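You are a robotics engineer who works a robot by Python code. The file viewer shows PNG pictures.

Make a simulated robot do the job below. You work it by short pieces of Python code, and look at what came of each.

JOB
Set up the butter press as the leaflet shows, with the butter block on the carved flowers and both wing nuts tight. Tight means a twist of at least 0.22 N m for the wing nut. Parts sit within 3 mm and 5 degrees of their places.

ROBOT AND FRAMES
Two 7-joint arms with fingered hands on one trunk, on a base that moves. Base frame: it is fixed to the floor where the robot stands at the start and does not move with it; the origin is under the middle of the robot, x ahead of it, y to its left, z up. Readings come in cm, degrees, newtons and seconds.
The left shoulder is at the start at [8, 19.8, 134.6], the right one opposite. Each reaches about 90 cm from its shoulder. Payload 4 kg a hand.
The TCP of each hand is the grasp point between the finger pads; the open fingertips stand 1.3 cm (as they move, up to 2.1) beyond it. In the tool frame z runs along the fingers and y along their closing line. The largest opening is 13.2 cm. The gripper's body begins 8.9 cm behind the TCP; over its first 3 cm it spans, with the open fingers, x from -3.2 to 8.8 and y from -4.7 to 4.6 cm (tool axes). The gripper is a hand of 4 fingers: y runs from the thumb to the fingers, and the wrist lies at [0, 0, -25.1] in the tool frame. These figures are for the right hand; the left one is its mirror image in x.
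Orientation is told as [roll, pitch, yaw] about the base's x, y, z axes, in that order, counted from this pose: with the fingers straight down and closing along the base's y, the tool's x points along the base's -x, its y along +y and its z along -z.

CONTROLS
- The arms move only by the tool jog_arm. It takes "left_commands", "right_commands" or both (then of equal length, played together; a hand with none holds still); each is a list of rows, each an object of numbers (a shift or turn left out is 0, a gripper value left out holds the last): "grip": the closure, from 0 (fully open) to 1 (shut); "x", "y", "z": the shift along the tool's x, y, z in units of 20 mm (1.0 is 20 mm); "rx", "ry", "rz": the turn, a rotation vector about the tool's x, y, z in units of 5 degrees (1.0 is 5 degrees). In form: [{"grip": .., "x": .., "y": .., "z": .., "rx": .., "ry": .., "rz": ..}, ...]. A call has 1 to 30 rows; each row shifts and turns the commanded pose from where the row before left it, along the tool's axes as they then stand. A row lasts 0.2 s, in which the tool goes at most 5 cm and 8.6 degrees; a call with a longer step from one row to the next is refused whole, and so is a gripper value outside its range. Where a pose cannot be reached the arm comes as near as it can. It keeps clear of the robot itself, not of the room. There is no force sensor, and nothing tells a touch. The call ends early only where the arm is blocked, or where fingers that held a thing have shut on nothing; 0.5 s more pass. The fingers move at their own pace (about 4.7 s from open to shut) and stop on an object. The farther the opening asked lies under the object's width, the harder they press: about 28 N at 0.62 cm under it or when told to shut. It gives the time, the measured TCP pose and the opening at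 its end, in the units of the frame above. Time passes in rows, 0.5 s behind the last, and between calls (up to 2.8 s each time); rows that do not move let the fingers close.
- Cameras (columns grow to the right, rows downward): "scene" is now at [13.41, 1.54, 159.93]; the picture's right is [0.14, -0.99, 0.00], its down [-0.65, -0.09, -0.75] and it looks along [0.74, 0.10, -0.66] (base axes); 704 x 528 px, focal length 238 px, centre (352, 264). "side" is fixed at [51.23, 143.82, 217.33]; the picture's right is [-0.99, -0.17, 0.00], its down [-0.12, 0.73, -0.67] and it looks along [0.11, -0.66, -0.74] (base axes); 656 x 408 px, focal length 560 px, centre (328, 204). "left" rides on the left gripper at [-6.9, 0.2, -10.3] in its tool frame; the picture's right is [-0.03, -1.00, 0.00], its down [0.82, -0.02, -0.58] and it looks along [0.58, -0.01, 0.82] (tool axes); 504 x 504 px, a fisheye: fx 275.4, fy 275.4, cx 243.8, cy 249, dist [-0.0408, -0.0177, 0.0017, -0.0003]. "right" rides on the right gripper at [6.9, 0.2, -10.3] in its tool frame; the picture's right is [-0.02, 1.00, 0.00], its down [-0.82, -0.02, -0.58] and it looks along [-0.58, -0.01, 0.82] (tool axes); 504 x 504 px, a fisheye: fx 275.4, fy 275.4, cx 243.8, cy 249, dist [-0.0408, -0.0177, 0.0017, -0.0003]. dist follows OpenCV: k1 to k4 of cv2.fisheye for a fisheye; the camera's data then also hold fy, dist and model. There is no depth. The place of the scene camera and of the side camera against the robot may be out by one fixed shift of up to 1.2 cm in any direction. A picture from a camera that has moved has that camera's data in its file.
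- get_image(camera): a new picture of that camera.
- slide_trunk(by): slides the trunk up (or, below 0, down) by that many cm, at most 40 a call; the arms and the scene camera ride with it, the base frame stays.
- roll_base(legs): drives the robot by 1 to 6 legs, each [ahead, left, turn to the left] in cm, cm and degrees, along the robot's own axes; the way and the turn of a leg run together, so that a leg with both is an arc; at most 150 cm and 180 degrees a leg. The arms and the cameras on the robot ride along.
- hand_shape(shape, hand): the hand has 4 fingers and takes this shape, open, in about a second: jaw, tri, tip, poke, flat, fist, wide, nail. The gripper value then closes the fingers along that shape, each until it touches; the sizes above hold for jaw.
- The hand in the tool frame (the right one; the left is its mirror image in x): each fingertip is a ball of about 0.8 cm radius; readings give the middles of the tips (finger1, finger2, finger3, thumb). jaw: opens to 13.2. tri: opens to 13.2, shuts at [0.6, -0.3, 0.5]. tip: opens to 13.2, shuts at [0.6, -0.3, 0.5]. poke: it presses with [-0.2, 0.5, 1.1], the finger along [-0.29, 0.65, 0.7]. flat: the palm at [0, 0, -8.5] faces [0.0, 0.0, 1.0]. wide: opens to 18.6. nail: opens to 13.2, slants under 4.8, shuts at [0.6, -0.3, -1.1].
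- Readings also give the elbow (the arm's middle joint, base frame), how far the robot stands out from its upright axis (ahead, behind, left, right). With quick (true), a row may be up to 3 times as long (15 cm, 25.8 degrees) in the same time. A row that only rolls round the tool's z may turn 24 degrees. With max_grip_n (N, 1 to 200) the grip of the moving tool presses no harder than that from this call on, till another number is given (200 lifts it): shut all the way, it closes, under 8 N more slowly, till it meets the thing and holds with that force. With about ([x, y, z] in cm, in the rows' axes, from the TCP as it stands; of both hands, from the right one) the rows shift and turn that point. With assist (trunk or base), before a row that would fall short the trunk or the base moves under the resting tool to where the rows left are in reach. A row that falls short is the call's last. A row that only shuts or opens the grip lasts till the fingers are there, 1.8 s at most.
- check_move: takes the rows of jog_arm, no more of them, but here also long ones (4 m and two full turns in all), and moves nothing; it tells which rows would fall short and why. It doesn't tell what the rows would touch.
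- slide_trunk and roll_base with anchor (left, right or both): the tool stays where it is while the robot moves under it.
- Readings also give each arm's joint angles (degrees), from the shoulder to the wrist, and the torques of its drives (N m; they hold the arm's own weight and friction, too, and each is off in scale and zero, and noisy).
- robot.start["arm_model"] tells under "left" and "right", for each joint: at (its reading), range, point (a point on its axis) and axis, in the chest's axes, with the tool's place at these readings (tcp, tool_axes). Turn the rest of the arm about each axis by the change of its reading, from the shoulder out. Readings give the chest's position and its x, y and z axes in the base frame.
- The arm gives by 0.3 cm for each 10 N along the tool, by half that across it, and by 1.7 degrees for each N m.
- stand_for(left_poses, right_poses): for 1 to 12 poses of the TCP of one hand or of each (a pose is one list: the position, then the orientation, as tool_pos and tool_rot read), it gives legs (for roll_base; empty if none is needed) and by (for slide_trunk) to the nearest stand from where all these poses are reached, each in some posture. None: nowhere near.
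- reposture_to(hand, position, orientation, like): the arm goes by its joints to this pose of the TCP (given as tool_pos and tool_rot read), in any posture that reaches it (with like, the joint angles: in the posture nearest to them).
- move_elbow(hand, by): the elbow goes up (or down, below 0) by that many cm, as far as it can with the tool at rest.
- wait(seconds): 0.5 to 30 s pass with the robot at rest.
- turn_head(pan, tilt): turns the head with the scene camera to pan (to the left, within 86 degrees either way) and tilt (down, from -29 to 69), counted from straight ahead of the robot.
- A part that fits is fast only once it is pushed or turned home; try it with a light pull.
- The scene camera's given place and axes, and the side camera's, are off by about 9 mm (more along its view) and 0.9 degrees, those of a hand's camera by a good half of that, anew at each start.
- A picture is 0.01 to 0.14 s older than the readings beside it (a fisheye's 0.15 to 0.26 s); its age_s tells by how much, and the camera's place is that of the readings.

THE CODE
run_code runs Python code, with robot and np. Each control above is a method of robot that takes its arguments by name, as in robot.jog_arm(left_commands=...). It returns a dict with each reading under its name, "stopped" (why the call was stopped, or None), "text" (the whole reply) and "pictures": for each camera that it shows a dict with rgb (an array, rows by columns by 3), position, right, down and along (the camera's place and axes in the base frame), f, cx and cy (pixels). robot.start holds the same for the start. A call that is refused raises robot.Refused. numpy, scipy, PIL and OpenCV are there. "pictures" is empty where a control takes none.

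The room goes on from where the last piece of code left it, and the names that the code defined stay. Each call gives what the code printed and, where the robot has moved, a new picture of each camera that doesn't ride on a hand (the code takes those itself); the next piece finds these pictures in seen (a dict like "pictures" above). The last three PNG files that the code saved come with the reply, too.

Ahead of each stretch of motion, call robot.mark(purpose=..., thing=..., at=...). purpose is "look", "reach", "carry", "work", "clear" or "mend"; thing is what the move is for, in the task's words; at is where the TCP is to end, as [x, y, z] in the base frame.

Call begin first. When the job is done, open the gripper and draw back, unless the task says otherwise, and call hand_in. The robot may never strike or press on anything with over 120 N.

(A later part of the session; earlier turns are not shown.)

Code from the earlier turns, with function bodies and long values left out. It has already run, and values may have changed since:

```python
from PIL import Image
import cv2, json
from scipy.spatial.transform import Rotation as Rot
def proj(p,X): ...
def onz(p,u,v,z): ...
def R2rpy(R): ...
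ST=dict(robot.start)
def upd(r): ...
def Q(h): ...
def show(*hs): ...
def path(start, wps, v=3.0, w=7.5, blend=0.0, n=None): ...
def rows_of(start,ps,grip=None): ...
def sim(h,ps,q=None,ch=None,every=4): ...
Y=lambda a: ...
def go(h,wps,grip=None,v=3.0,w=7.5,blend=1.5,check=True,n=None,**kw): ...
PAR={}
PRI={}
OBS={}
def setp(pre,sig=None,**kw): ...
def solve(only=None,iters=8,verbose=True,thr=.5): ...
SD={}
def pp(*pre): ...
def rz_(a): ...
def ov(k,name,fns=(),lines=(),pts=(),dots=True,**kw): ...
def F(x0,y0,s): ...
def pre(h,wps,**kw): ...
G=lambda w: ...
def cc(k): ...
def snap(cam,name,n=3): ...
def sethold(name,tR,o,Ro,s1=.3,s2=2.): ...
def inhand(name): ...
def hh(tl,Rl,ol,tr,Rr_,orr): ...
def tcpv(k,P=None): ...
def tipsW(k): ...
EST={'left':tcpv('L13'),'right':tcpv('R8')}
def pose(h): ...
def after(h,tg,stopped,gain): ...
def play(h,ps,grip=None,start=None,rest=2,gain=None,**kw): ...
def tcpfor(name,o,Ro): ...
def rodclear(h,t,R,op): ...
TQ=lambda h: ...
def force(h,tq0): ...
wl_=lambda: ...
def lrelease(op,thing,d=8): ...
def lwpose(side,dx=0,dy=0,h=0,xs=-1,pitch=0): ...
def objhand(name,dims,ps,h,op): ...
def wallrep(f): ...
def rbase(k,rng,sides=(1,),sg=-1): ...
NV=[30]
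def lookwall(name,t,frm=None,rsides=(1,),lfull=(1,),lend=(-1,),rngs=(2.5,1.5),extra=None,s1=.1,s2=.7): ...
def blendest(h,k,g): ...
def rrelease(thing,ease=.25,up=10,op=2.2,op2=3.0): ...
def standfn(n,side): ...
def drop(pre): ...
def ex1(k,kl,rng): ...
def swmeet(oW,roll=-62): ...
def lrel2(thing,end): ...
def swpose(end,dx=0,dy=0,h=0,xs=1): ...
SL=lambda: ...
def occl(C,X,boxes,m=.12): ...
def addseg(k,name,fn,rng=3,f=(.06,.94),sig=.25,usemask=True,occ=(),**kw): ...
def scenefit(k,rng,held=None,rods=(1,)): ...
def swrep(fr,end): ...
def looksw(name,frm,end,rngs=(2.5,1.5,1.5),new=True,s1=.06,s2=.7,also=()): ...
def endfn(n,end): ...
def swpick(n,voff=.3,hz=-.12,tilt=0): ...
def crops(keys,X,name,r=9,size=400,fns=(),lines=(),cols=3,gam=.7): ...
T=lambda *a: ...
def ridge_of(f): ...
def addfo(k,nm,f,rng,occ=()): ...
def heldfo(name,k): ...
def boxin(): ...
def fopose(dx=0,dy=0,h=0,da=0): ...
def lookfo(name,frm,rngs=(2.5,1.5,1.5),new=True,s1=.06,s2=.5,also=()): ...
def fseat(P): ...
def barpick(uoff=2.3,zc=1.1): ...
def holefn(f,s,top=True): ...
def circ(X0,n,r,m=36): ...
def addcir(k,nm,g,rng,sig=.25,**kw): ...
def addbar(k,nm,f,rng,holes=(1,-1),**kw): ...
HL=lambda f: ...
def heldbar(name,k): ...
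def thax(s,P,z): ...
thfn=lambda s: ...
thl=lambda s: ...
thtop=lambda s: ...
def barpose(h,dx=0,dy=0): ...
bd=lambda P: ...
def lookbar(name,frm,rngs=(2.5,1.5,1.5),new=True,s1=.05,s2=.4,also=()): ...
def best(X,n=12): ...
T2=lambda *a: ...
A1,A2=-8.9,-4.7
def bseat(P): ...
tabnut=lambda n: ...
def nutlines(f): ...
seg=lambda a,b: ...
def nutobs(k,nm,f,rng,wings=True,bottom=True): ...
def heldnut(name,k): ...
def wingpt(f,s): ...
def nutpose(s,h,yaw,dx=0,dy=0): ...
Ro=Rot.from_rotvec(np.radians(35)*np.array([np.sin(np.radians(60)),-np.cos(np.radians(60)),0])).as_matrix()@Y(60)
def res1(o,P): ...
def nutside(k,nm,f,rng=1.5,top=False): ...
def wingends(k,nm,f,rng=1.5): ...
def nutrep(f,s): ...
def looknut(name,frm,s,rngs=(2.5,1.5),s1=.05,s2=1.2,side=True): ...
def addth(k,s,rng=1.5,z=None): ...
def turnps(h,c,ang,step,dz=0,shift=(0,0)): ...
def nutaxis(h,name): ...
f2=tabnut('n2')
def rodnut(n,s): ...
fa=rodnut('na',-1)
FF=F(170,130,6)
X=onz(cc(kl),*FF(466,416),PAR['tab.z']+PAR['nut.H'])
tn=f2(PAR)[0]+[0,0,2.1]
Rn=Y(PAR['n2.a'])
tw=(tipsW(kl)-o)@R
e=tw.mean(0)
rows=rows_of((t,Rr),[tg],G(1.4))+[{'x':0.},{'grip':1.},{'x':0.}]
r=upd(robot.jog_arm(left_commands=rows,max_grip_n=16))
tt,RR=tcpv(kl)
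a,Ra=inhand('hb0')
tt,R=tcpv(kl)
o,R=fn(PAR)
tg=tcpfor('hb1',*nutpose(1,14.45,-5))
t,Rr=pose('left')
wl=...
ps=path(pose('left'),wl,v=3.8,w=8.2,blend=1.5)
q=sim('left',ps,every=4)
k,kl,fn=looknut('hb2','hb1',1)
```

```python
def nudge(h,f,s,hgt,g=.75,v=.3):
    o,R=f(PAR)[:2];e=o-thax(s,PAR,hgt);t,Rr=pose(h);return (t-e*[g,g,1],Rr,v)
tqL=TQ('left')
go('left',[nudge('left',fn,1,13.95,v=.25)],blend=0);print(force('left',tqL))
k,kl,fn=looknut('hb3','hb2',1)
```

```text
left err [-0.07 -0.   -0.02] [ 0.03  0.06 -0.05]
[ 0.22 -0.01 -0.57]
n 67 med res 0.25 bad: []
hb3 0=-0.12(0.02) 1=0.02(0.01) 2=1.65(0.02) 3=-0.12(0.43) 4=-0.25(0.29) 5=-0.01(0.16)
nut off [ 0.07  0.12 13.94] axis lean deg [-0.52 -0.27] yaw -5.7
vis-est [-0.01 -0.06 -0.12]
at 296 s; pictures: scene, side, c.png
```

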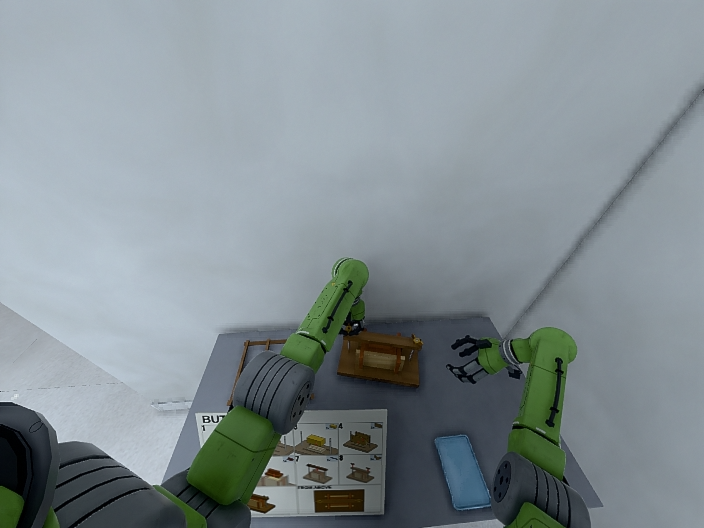

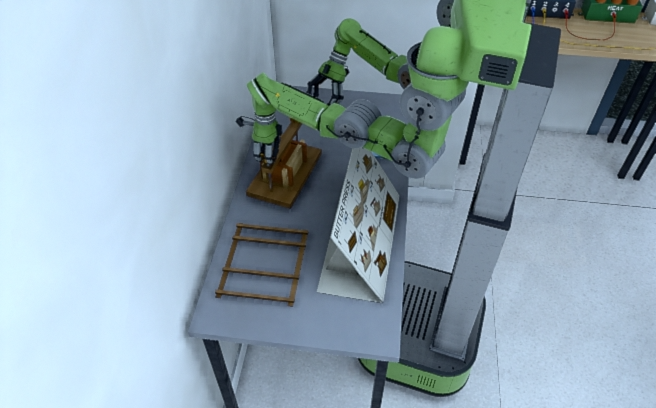

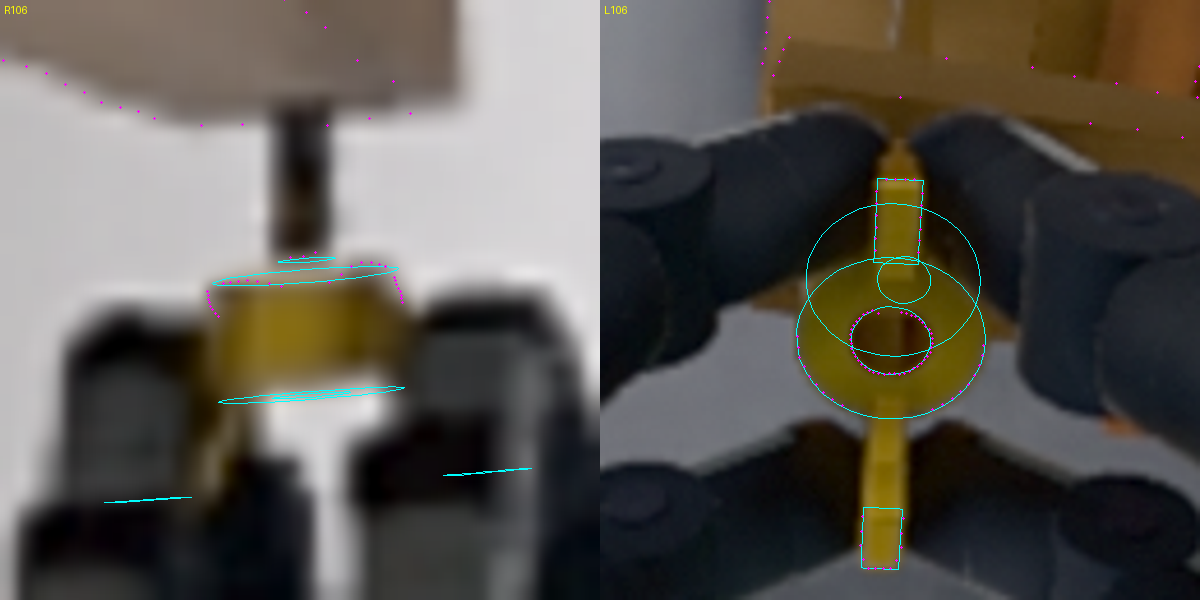

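```python
t,Rr=pose('left');tqL=TQ('left')
go('left',[(t+[-.01,-.07,-.08],Rr,.15),(t+[-.01,-.07,-.48],Rr,.2)],blend=0);print(force('left',tqL),TQ('left')-tqL)
k,kl,fn=looknut('hb4','hb1',1)
```

```text
left err [ 0.03 -0.   -0.1 ] [-0.01  0.06 -0.06]
[-0.33  0.1   0.67] [ 0.04 -0.45  0.33  0.26  0.01 -0.05  0.  ]
n 66 med res 0.23 bad: []
hb4 0=-0.08(0.02) 1=0.01(0.01) 2=1.70(0.02) 3=-0.31(0.42) 4=-0.22(0.29) 5=0.63(0.16)
nut off [-0.07  0.04 13.4 ] axis lean deg [-0.08 -0.43] yaw -5.7
vis-est [-0.1  -0.06 -0.13]
at 297 s; pictures: scene, side, c.png
```

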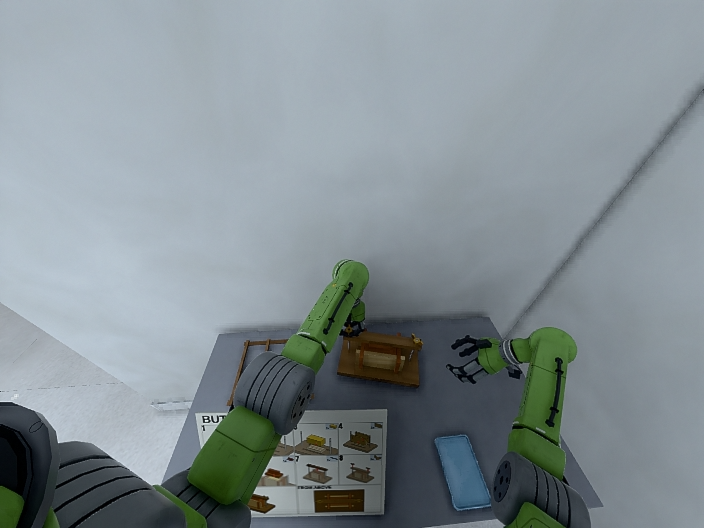

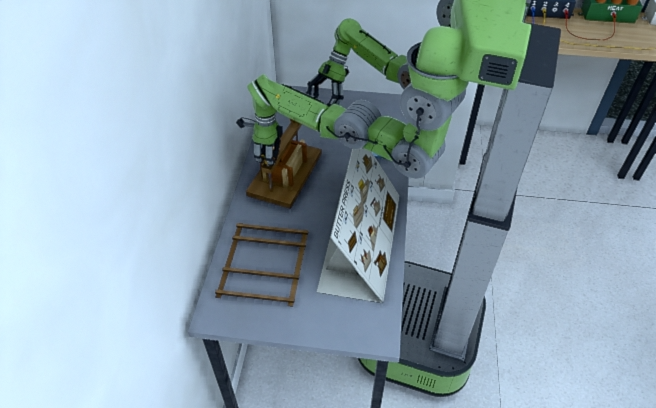

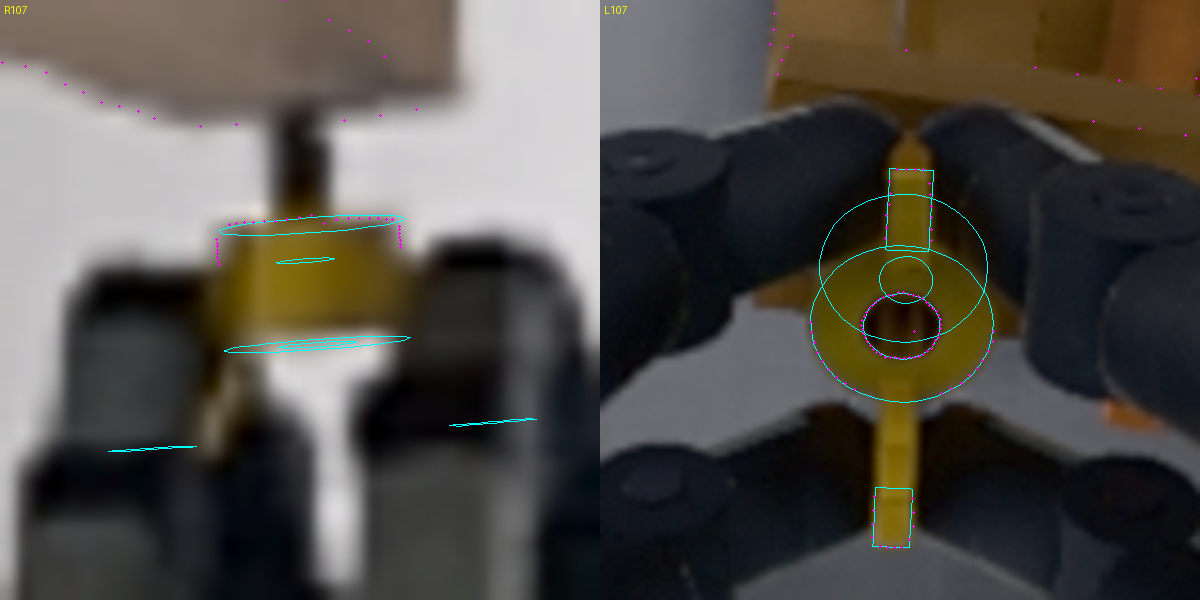

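```python
t,Rr=pose('left')
go('left',[(t+[.03,-.02,-1.0],Rr,.25)],blend=0);print(force('left',tqL),TQ('left')-tqL)
k,kl,fn=looknut('hb5','hb4',1);show('left')
```

```text
left err [-0.02  0.02  0.12] [-0.01  0.19 -0.08]
[ 0.93  0.15 -3.34] [ 0.27 -0.89 -1.3  -1.02 -0.11  0.08  0.03]
n 65 med res 0.20 bad: []
hb5 0=-0.10(0.02) 1=-0.00(0.02) 2=1.65(0.02) 3=0.17(0.45) 4=0.88(0.30) 5=0.00(0.16)
nut off [-0.   -0.   12.62] axis lean deg [ 0.89 -0.23] yaw -5.7
vis-est [-0.08 -0.07  0.04]
left [91.65, 22.77, 97.1] [0.9, -1.4, -4.8] w 0.32 q [-14.5, 5.3, 72.6, 13.2, 34.0, -109.5, 144.4] el [62.91, 35.12, 125.42] 
   tq [-0.11, 13.14, 12.38, 5.52, -0.12, 0.09, -0.06] tips [[-1.84, 0.67, 0.53], [1.76, 0.67, 0.3], [1.78, -0.72, 0.35], [-1.9, -0.74, 0.41]]
t 298.2 chest [34.78, 24.17, 142.0] base [34.82, 24.39, -9.6]
at 298 s; pictures: scene, side, c.png
```

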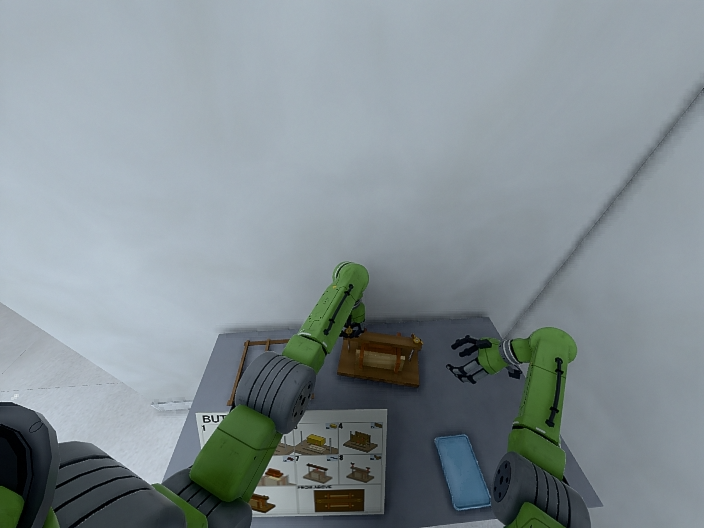

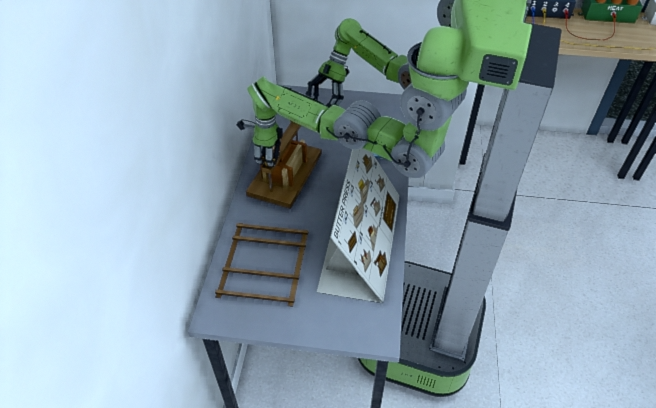

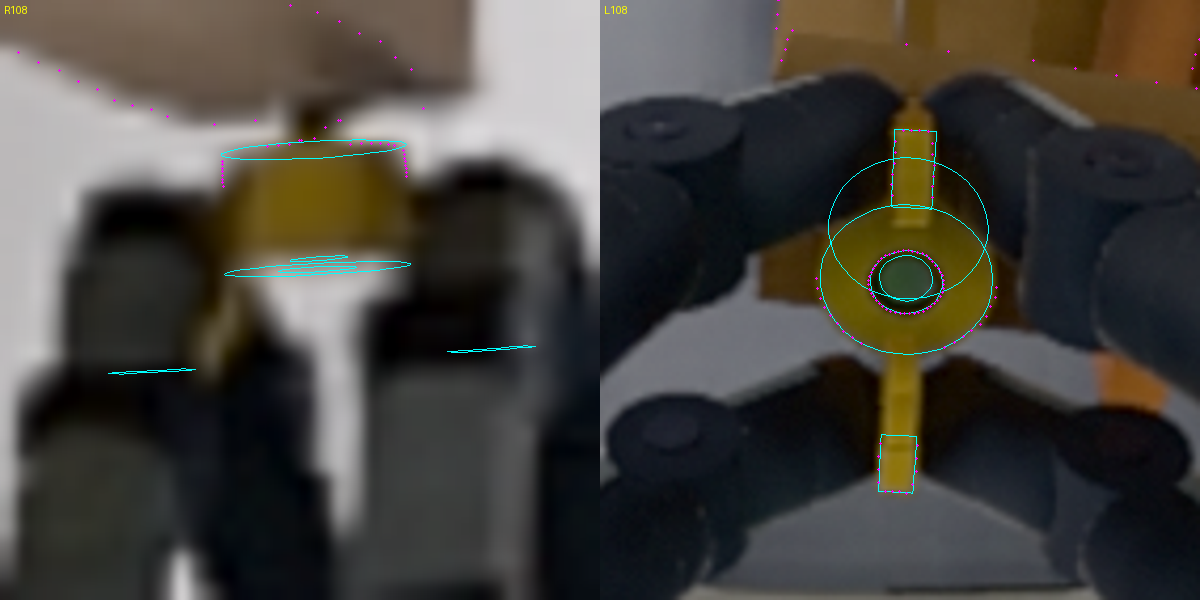

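```python
def both(pl,pr,gl=None,gr=None,rest=2,gains=(0,0),**kw):
    a,b=rows_of(pose('left'),pl,gl),rows_of(pose('right'),pr,gr)
    t=robot.check_move(left_commands=a,right_commands=b)['text'];assert t.startswith('every'),t
    r=upd(robot.jog_arm(left_commands=a+[{'x':0.}]*rest,right_commands=b+[{'x':0.}]*rest,**kw))
    after('left',pl[-1],r['stopped'],gains[0]);after('right',pr[-1],r['stopped'],gains[1]);return r
robot.mark(purpose='work',thing='wing nut',at=pose('left')[0].tolist())
ps=turnps('left',nutaxis('left','hb5'),-304,8.45,dz=-.09)
play('left',ps[:22],gain=0,rest=0);Fl=force('left',tqL);print(Fl);assert np.abs(Fl[:2]).max()<5
ta=thax(-1,PAR,PAR['na.h']+4.7);Ra_=Y(PAR['na.a'])
pr=path(pose('right'),[(np.array([83,-6.5,101.]),Rot.from_matrix([Ro,Ra_]).mean().as_matrix()),(ta+[0,-1,1.2],Ra_),(ta,Ra_)],n=14,blend=1)
print(min(hh(*a,0,*b,3) for a,b in zip(ps[22:],pr)),[round(rodclear('right',*p,4),1) for p in pr])
both(ps[22:],pr,gr=G(1.0),gains=(0,.6));print(force('left',tqL),TQ('left')-tqL);show()
NV[0]+=1;k,kl='R%d'%NV[0],'L%d'%NV[0];snap('right',k);snap('left',kl)
for rng in(3,1.5):
    for kk in(k,kl):scenefit(kk,rng)
    solve(['v_'+k,'v_'+kl],iters=5,thr=1.1)
ov(k,'b.png',[bseat],lines=nutlines(fa)+thl(-1)[:1],s=2,gam=.8)
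setp('nb',h=(12.5,.2),a=(50,3),x=(0,.03),y=(0,.03));fb=rodnut('nb',1)
ov(k,'a.png',lines=nutlines(fa)+thl(-1)[:1],box=(185,150,305,270),s=7,gam=.8,dots=False);ov(kl,'c.png',lines=nutlines(fb)+thl(1)[:1],box=(185,175,305,295),s=7,gam=.8,dots=False)
```

```text
left err [-0.09 -0.07  0.1 ] [ 0.14 -0.54  0.03]
[-0.31  0.8  -2.34]
10.868246846961338 [np.float64(9.6), np.float64(8.9), np.float64(8.4), np.float64(7.9), np.float64(7.4), np.float64(6.8), np.float64(6.1), np.float64(5.4), np.float64(4.5), np.float64(3.8), np.float64(3.4), np.float64(3.2), np.float64(3.3), np.float64(3.2)]
left err [-0.09 -0.04  0.08] [ 0.09 -0.14 -0.18]
right err [-0.02  0.11  0.1 ] [ 0.11 -0.16  0.02]
[ 1.88  1.84 -2.81] [ 0.85 -0.18 -1.49 -0.61 -0.61 -0.24  0.01]
left [91.61, 22.76, 96.94] [0.9, -1.7, 51.1] w 0.3 q [-14.9, 12.8, 40.8, 48.5, 44.1, -128.4, -149.0] el [63.38, 34.52, 119.25] 
   tq [0.47, 13.85, 12.19, 5.93, -0.62, -0.23, -0.08] tips [[-1.84, 0.67, 0.53], [1.83, 0.66, 0.31], [1.78, -0.72, 0.35], [-1.9, -0.74, 0.41]]
right [87.59, 1.36, 100.01] [0.0, -0.2, 35.6] w 0.89 q [-6.7, 3.8, 57.9, 42.8, 47.9, -131.2, -80.3] el [56.77, 2.69, 121.22] 
   tq [0.83, 13.92, 12.14, 5.88, 0.05, -0.06, -0.05] tips [[1.79, 1.33, 0.46], [-1.76, 1.29, 0.57], [-1.75, -1.3, 0.54], [1.74, -1.17, 0.46]]
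t 306.4 chest [34.82, 24.26, 142.7] base [34.82, 24.38, -9.6]
n 28 med res 0.21 bad: [(('L109', 'base(2, 1, 1)'), 1.2)]
n 31 med res 0.27 bad: []
at 306 s; pictures: scene, side, b.png, a.png, c.png
```

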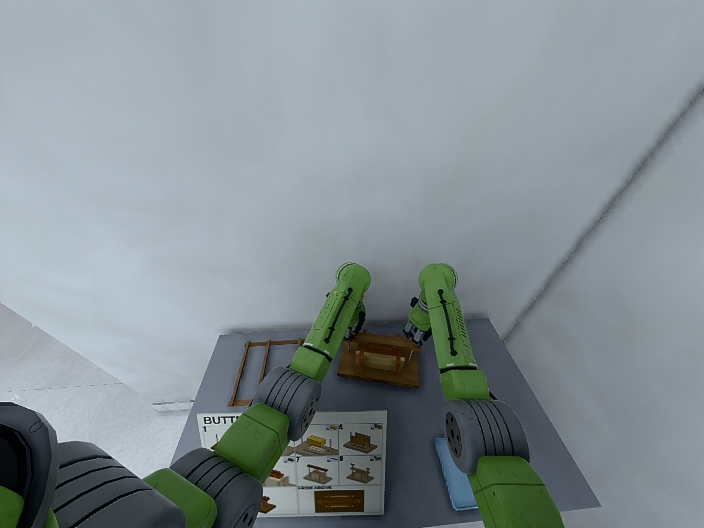

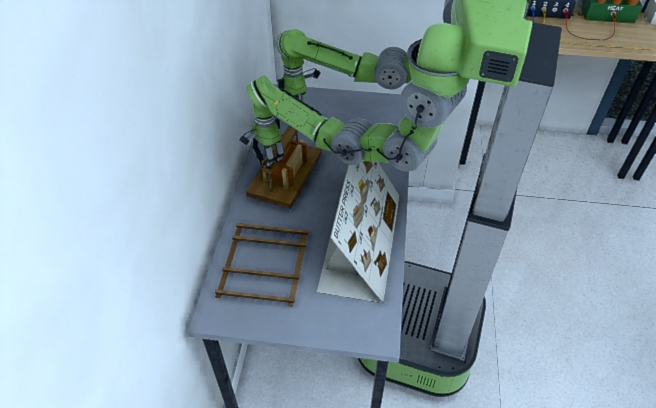

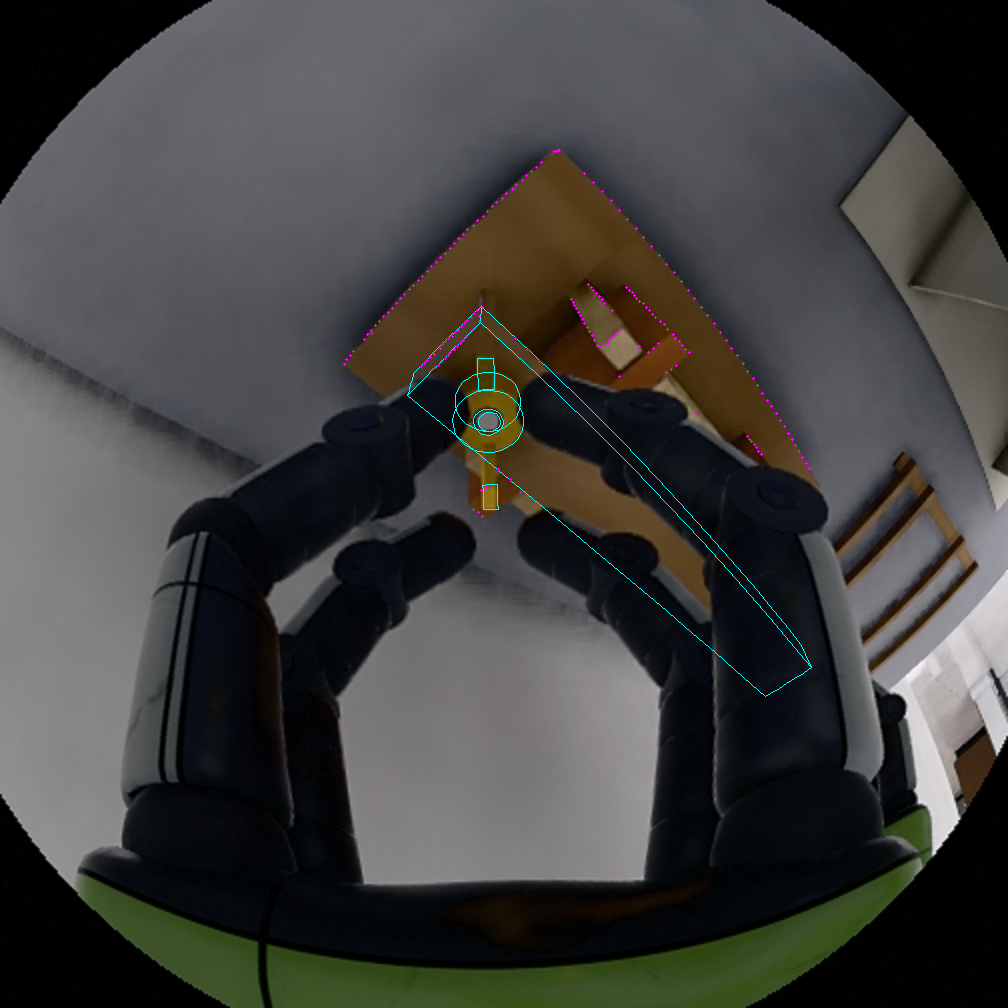

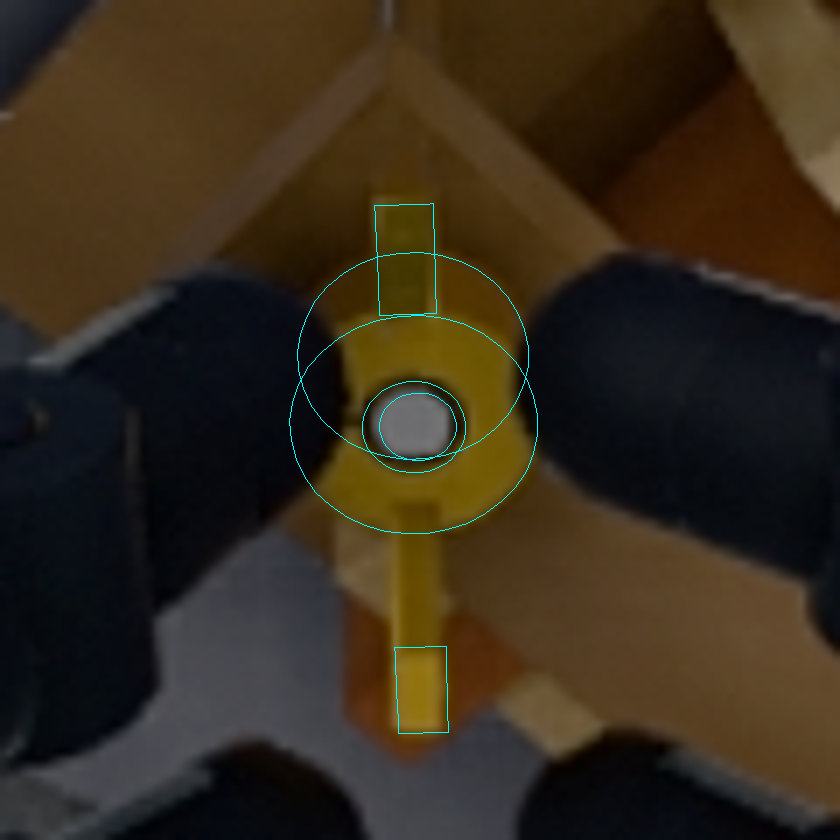

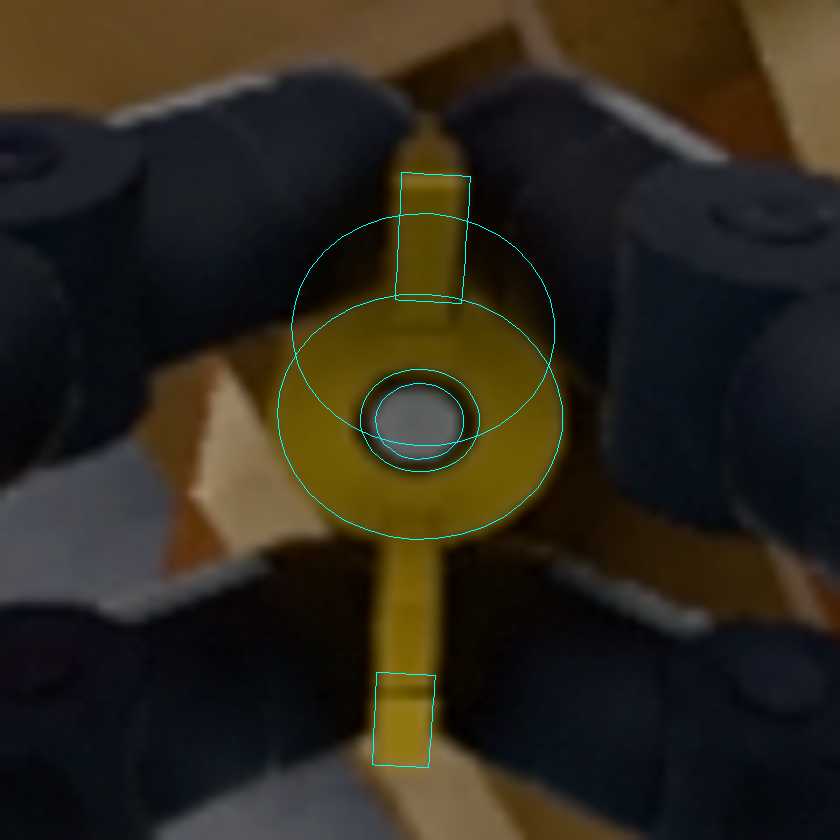

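```python
HIST=[]
def looknuts(which=('na','nb'),guess={},img=True):
    NV[0]+=1;ks={'na':'R%d'%NV[0],'nb':'L%d'%NV[0]};ims=[]
    for n,s,h in(('na',-1,'right'),('nb',1,'left')):
        if n not in which: continue
        kk=ks[n];snap(h,kk);nm=n+str(NV[0]);g=guess.get(n,(0,0))
        setp(nm,h=(PAR[n+'.h']+g[0],.15),a=(PAR[n+'.a']+g[1],6),x=(0,.02),y=(0,.02));f=rodnut(nm,s)
        top=lambda P,s=s:(thax(s,P,P['th.h']),np.array([0,0,1.]),P['th.rt'])
        scenefit(kk,3);solve(['v_'+kk],iters=4,verbose=False)
        # coarse wing angle by yellowness
        p=cc(kk);im=p['rgb'].astype(np.float32);ye=(im[...,1]-im[...,2])/(im[...,0]+im[...,1]+10);sc=[];das=np.arange(-25,25.1,.5)
        for da in das:
            loc=np.array([[e*r_,y,PAR['nut.top']] for e in(-1,1) for r_ in(1.6,1.85,2.1) for y in(-.12,0,.12)]);uv=proj(p,loc@rz_(PAR[nm+'.a']+da).T+f(PAR)[0]).astype(np.float32);sc.append(cv2.remap(ye,uv[None,:,0],uv[None,:,1],cv2.INTER_LINEAR).mean())
        PAR[nm+'.a']+=das[np.argmax(sc)];PRI[nm+'.a']=(PAR[nm+'.a'],3)
        for rng in(2,1.5,1.5):
            scenefit(kk,1.5);nutobs(kk,nm,f,rng,bottom=False);OBS.pop((kk,nm+'hole'),None);wingends(kk,nm,f,rng);addcir(kk,'rtop',top,1.25,sig=.2)
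            solve([nm,'v_'+kk],iters=4,verbose=False)
        PAR[n+'.h'],PAR[n+'.a']=PAR[nm+'.h'],PAR[nm+'.a'];t,R=tcpv(kk)
        print(n,'h %.3f (%.3f) a %.1f'%(PAR[nm+'.h'],SD[nm+'.h'],PAR[nm+'.a']),'tcp off',(t-f(PAR)[0]).round(2),'rpy',R2rpy(R).round(1),'tq7',TQ(h)[6],'w',ST[h+'_gripper_width'],'j7',Q(h)[6]);HIST.append((n,PAR[nm+'.a'],PAR[nm+'.h']))
        uv=proj(cc(kk),f(PAR)[0]+[0,0,1.3])[0].astype(int);ims.append(ov(kk,None,lines=nutlines(f)[:1]+nutlines(f)[3:]+thl(s)[:1],box=(uv[0]-55,uv[1]-55,uv[0]+55,uv[1]+65),s=6,gam=.7))
    if img:
        out=Image.new('RGB',(660*len(ims),720))
        for i,im in enumerate(ims): out.paste(im,(660*i,0))
        out.save('a.png')
    return ks
PAR['nb.h'],PAR['nb.a']=12.5,50.5
ks=looknuts()
def over(n,s,dz,yaw): return thax(s,PAR,PAR[n+'.h']+dz),Y(yaw)
def roll(ang,n): return [{'rz':float(-ang/n/5)}]*n   # world yaw change ang, tool straight down
def jog2(a,b,**kw):
    r=upd(robot.jog_arm(left_commands=a,right_commands=b,**kw));assert not r['stopped'];return r
Z={'x':0.}
t,Rr=pose('left');off=tcpv(ks['nb'])[0]-t;print('left off',off)
EST['left']=(t+[-.06,-.02,-.06],Rr);t,Rr=pose('left')
up=over('nb',1,4.7,PAR['nb.a']);ps=path((t,Rr),[up],n=3)
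rows=[{'grip':G(1.3)}]+rows_of((t,Rr),ps)+[{'grip':G(1.0)}]+roll(180,8)+[Z]*2
robot.mark(purpose='work',thing='wing nuts',at=over('nb',1,2.05,0)[0].tolist())
r=upd(robot.jog_arm(left_commands=rows));after('left',(up[0],Y(PAR['nb.a']+180)),r['stopped'],0)
ks2=looknuts(('nb',))
```

```text
na h 12.532 (0.033) a 35.1 tcp off [-0.01  0.17  4.65] rpy [-0.  -0.2 35.3] tq7 -0.05 w 0.89 j7 -80.3
nb h 12.510 (0.031) a 50.8 tcp off [-0.08 -0.12  1.63] rpy [ 1.1 -1.6 51.2] tq7 -0.08 w 0.3 j7 -149.0
left off [-0.08 -0.04 -0.  ]
left err [-0.04  0.05  0.06] [ 0.26 -0.12  0.11]
nb h 12.496 (0.034) a 50.7 tcp off [-0.01  0.07  4.68] rpy [  -0.1    0.1 -129.1] tq7 -0.11 w 1.06 j7 24.8
at 311 s; pictures: scene, side, a.png
```

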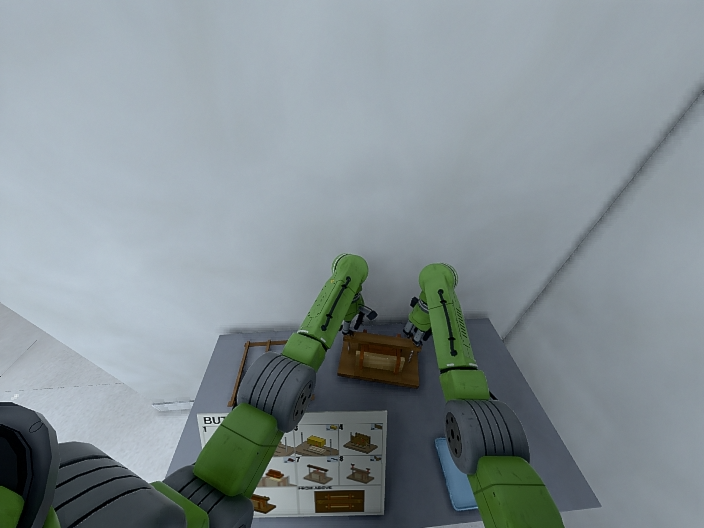

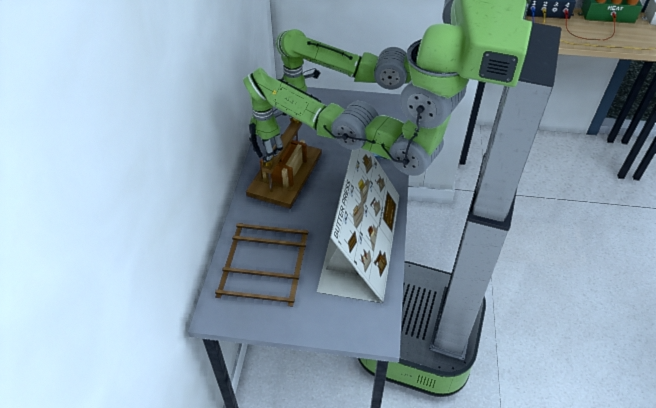

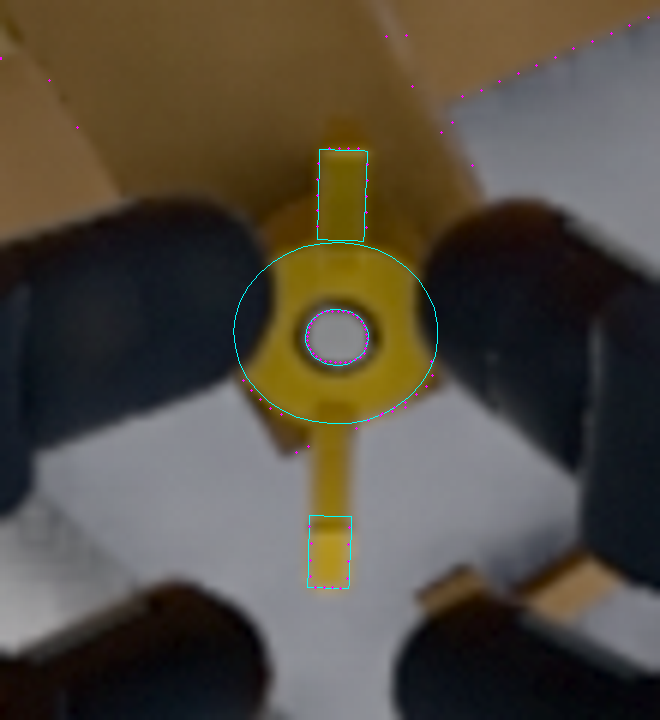

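```python
blendest('right',ks['na'],.7);blendest('left',ks2['nb'],.5);PAR['na.h']=12.5
HS=(('left','nb',1),('right','na',-1))
def yawof(h): return R2rpy(pose(h)[1])[2]
def near180(a,ref): return a+180*np.round((ref-a)/180)
def stroke(ang,dz=2.0,n=None,rest=2):
    rows=[];tg=[]
    for h,nm,s in HS:
        y=near180(PAR[nm+'.a'],yawof(h));dn=over(nm,s,dz,y);ps=path(pose(h),[(dn[0]+[0,0,1.8],dn[1]),dn],n=3)
        rows.append(rows_of(pose(h),ps)+roll(ang,n or int(np.ceil(abs(ang)/23.9)))+[Z]*rest);tg.append((dn[0],Y(y+ang)))
    t=robot.check_move(left_commands=rows[0],right_commands=rows[1])['text'];assert t.startswith('every'),t
    r=jog2(*rows)
    for (h,_,_),g in zip(HS,tg): after(h,g,None,0)
def windback(ang,rest=2):
    rows=[];tg=[]
    for h,nm,s in HS:
        t,R=pose(h);up=(t+[0,0,2.6],R);rows.append(rows_of((t,R),path((t,R),[up],n=2))+[Z]+roll(ang,int(np.ceil(abs(ang)/23.9)))+[Z]*rest);tg.append((up[0],rz_(ang)@R))
    r=jog2(*rows)
    for (h,_,_),g in zip(HS,tg): after(h,g,None,0)
T0={h:TQ(h) for h in('left','right')}
stroke(-188);print({h:(force(h,T0[h]),TQ(h)[6]) for h in T0})
ks=looknuts(guess={'na':(-.065,-180),'nb':(-.065,-180)})
```

```text
left err [-0.06  0.05 -0.04] [ 0.36  0.15 -0.08]
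right err [ 0.   -0.09  0.04] [0.07 0.14 0.28]
{'left': (array([-0.32, -0.04,  0.15]), np.float64(-0.13)), 'right': (array([-0.57, -0.18,  0.77]), np.float64(0.05))}
na h 12.488 (0.027) a -143.0 tcp off [ 0. -0.  2.] rpy [  -0.2   -0.1 -152.7] tq7 0.05 w 1.02 j7 95.4
nb h 12.461 (0.029) a -126.2 tcp off [0.01 0.01 2.06] rpy [ 0.2  0.  42.6] tq7 -0.13 w 1.05 j7 -158.5
at 315 s; pictures: scene, side, a.png
```

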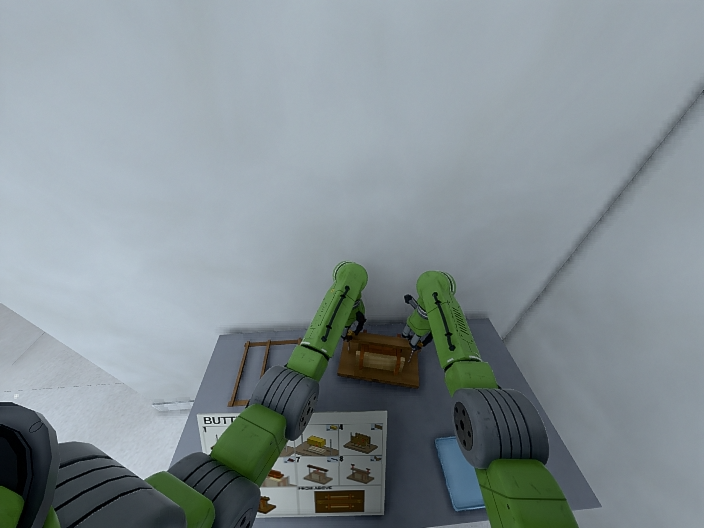

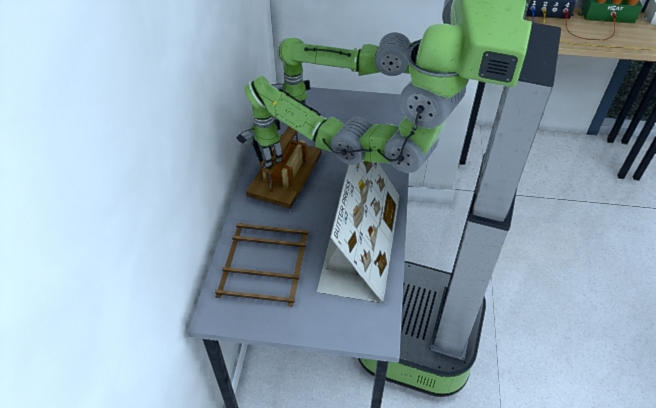

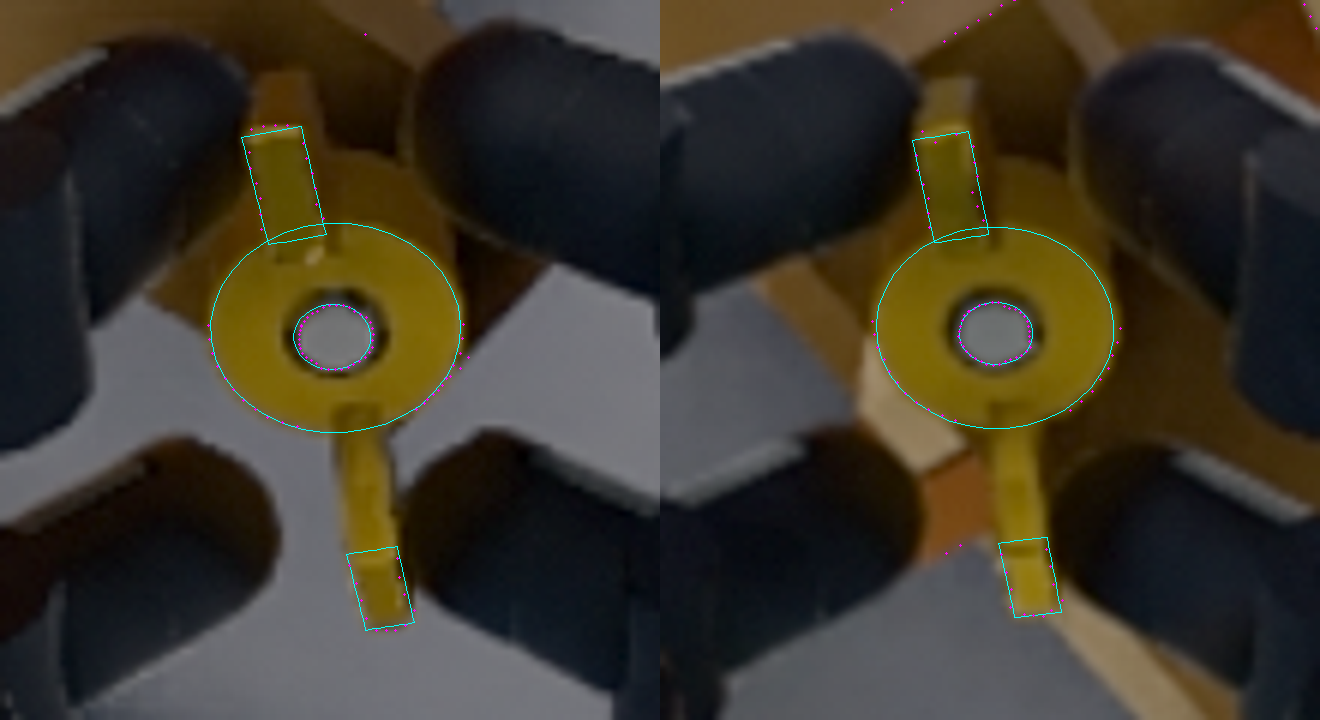

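```python
for i in range(2):
    windback(190,rest=1);stroke(-190);print({h:(force(h,T0[h]),TQ(h)[6]) for h in T0})
    ks=looknuts(guess={'na':(-.06,-180),'nb':(-.06,-180)})
    if abs(TQ('left')[6]+.1)>.17 or abs(TQ('right')[6])>.17: break
```

```text
left err [-0.12 -0.15  0.03] [ 0.06 -0.03  0.09]
right err [ 0.   -0.08  0.1 ] [ 0.04  0.21 -0.01]
left err [ 0.02 -0.07  0.04] [0.06 0.15 0.15]
right err [-0.   -0.09  0.03] [-0.02 -0.09 -0.03]
{'left': (array([-0.36, -0.18,  0.06]), np.float64(-0.09)), 'right': (array([ 1.25, -0.31, -0.5 ]), np.float64(-0.03))}
na h 12.420 (0.027) a -323.2 tcp off [ 0.05 -0.05  2.12] rpy [  -0.    -0.  -153.1] tq7 -0.03 w 1.03 j7 96.6
nb h 12.377 (0.029) a -305.2 tcp off [-0.05 -0.03  2.03] rpy [ 0.2  0.  43.9] tq7 -0.09 w 1.05 j7 -157.6
left err [-0.02 -0.06  0.14] [ 0.09  0.25 -0.05]
right err [ 0.01 -0.16  0.02] [ 0.07 -0.11  0.13]
left err [-0.02  0.09  0.15] [ 0.26  0.03 -0.06]
right err [ 0.05 -0.19 -0.01] [0.08 0.14 0.15]
{'left': (array([0.77, 0.52, 0.04]), np.float64(-0.09)), 'right': (array([ 0.16, -0.13,  0.94]), np.float64(0.1))}
na h 12.354 (0.027) a -502.3 tcp off [ 0.01 -0.12  2.01] rpy [  -0.1   -0.  -153.1] tq7 0.1 w 0.95 j7 96.0
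nb h 12.310 (0.030) a -484.7 tcp off [ 0.   -0.03  2.11] rpy [ 0.2 -0.1 44.7] tq7 -0.09 w 1.0 j7 -157.4
at 327 s; pictures: scene, side, a.png
```

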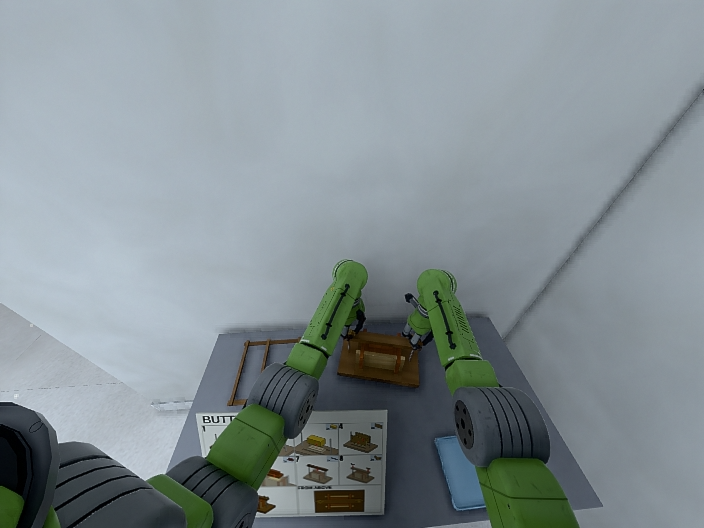

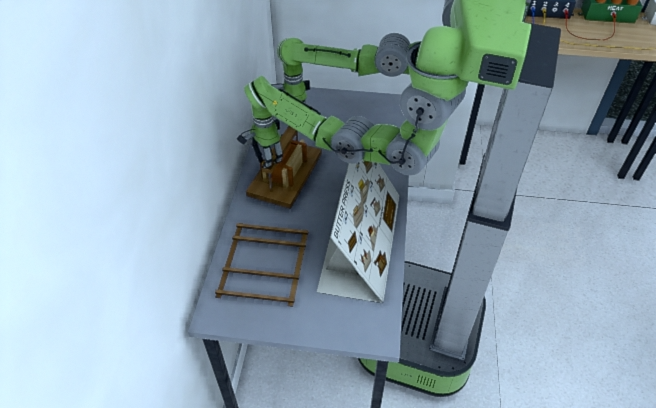

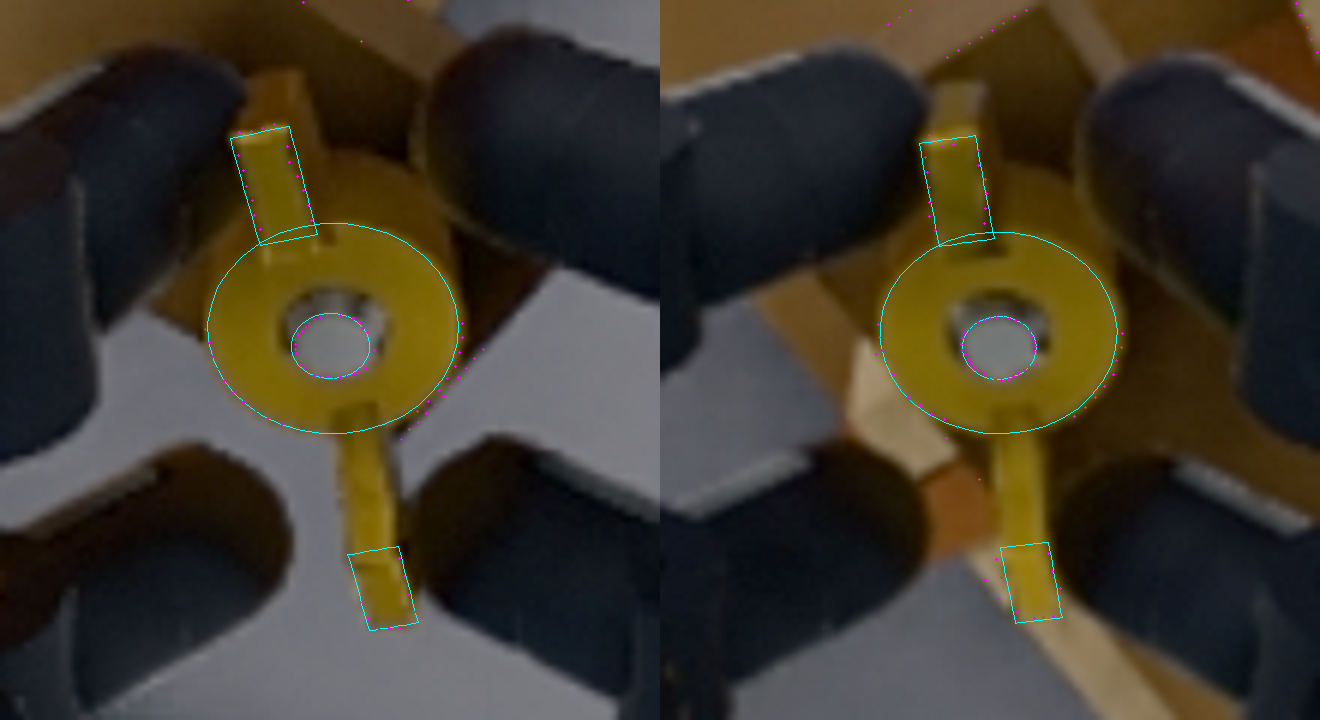

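```python
def tq7(n=12):
    a=[]
    for i in range(n):
        r=robot.get_image(camera='left');a.append([r['left_joint torques'][6],r['right_joint torques'][6]])
    return np.array(a)
try: print(tq7(6).T)
except Exception as e: print('no torque in get_image',e)
blendest('right',ks['na'],.6)
windback(190,rest=1)
try: Z7=tq7();print('free',Z7.mean(0),Z7.std(0))
except Exception as e: print(TQ('left')[6],TQ('right')[6])
stroke(-190);print({h:(force(h,T0[h]),TQ(h)[6]) for h in T0})
ks=looknuts(guess={'na':(-.06,-180),'nb':(-.06,-180)})
```

```text
no torque in get_image 'left_joint torques'
left err [-0.01 -0.04  0.08] [-0.12  0.1   0.18]
right err [-0.03 -0.03  0.08] [0.08 0.28 0.21]
-0.13 0.02
left err [-0.06  0.02  0.08] [0.15 0.04 0.07]
right err [-0.05  0.01  0.05] [0.11 0.18 0.07]
{'left': (array([ 0.56, -0.45, -0.18]), np.float64(-0.09)), 'right': (array([-1.08, -0.17,  0.79]), np.float64(-0.03))}
na h 12.283 (0.026) a -680.9 tcp off [-0.01  0.02  2.03] rpy [  -0.2   -0.1 -152.2] tq7 -0.03 w 1.06 j7 95.9
nb h 12.269 (0.028) a -663.1 tcp off [-0.06 -0.04  2.04] rpy [ 0.2 -0.1 45.3] tq7 -0.09 w 1.02 j7 -157.3
at 333 s; pictures: scene, side, a.png
```

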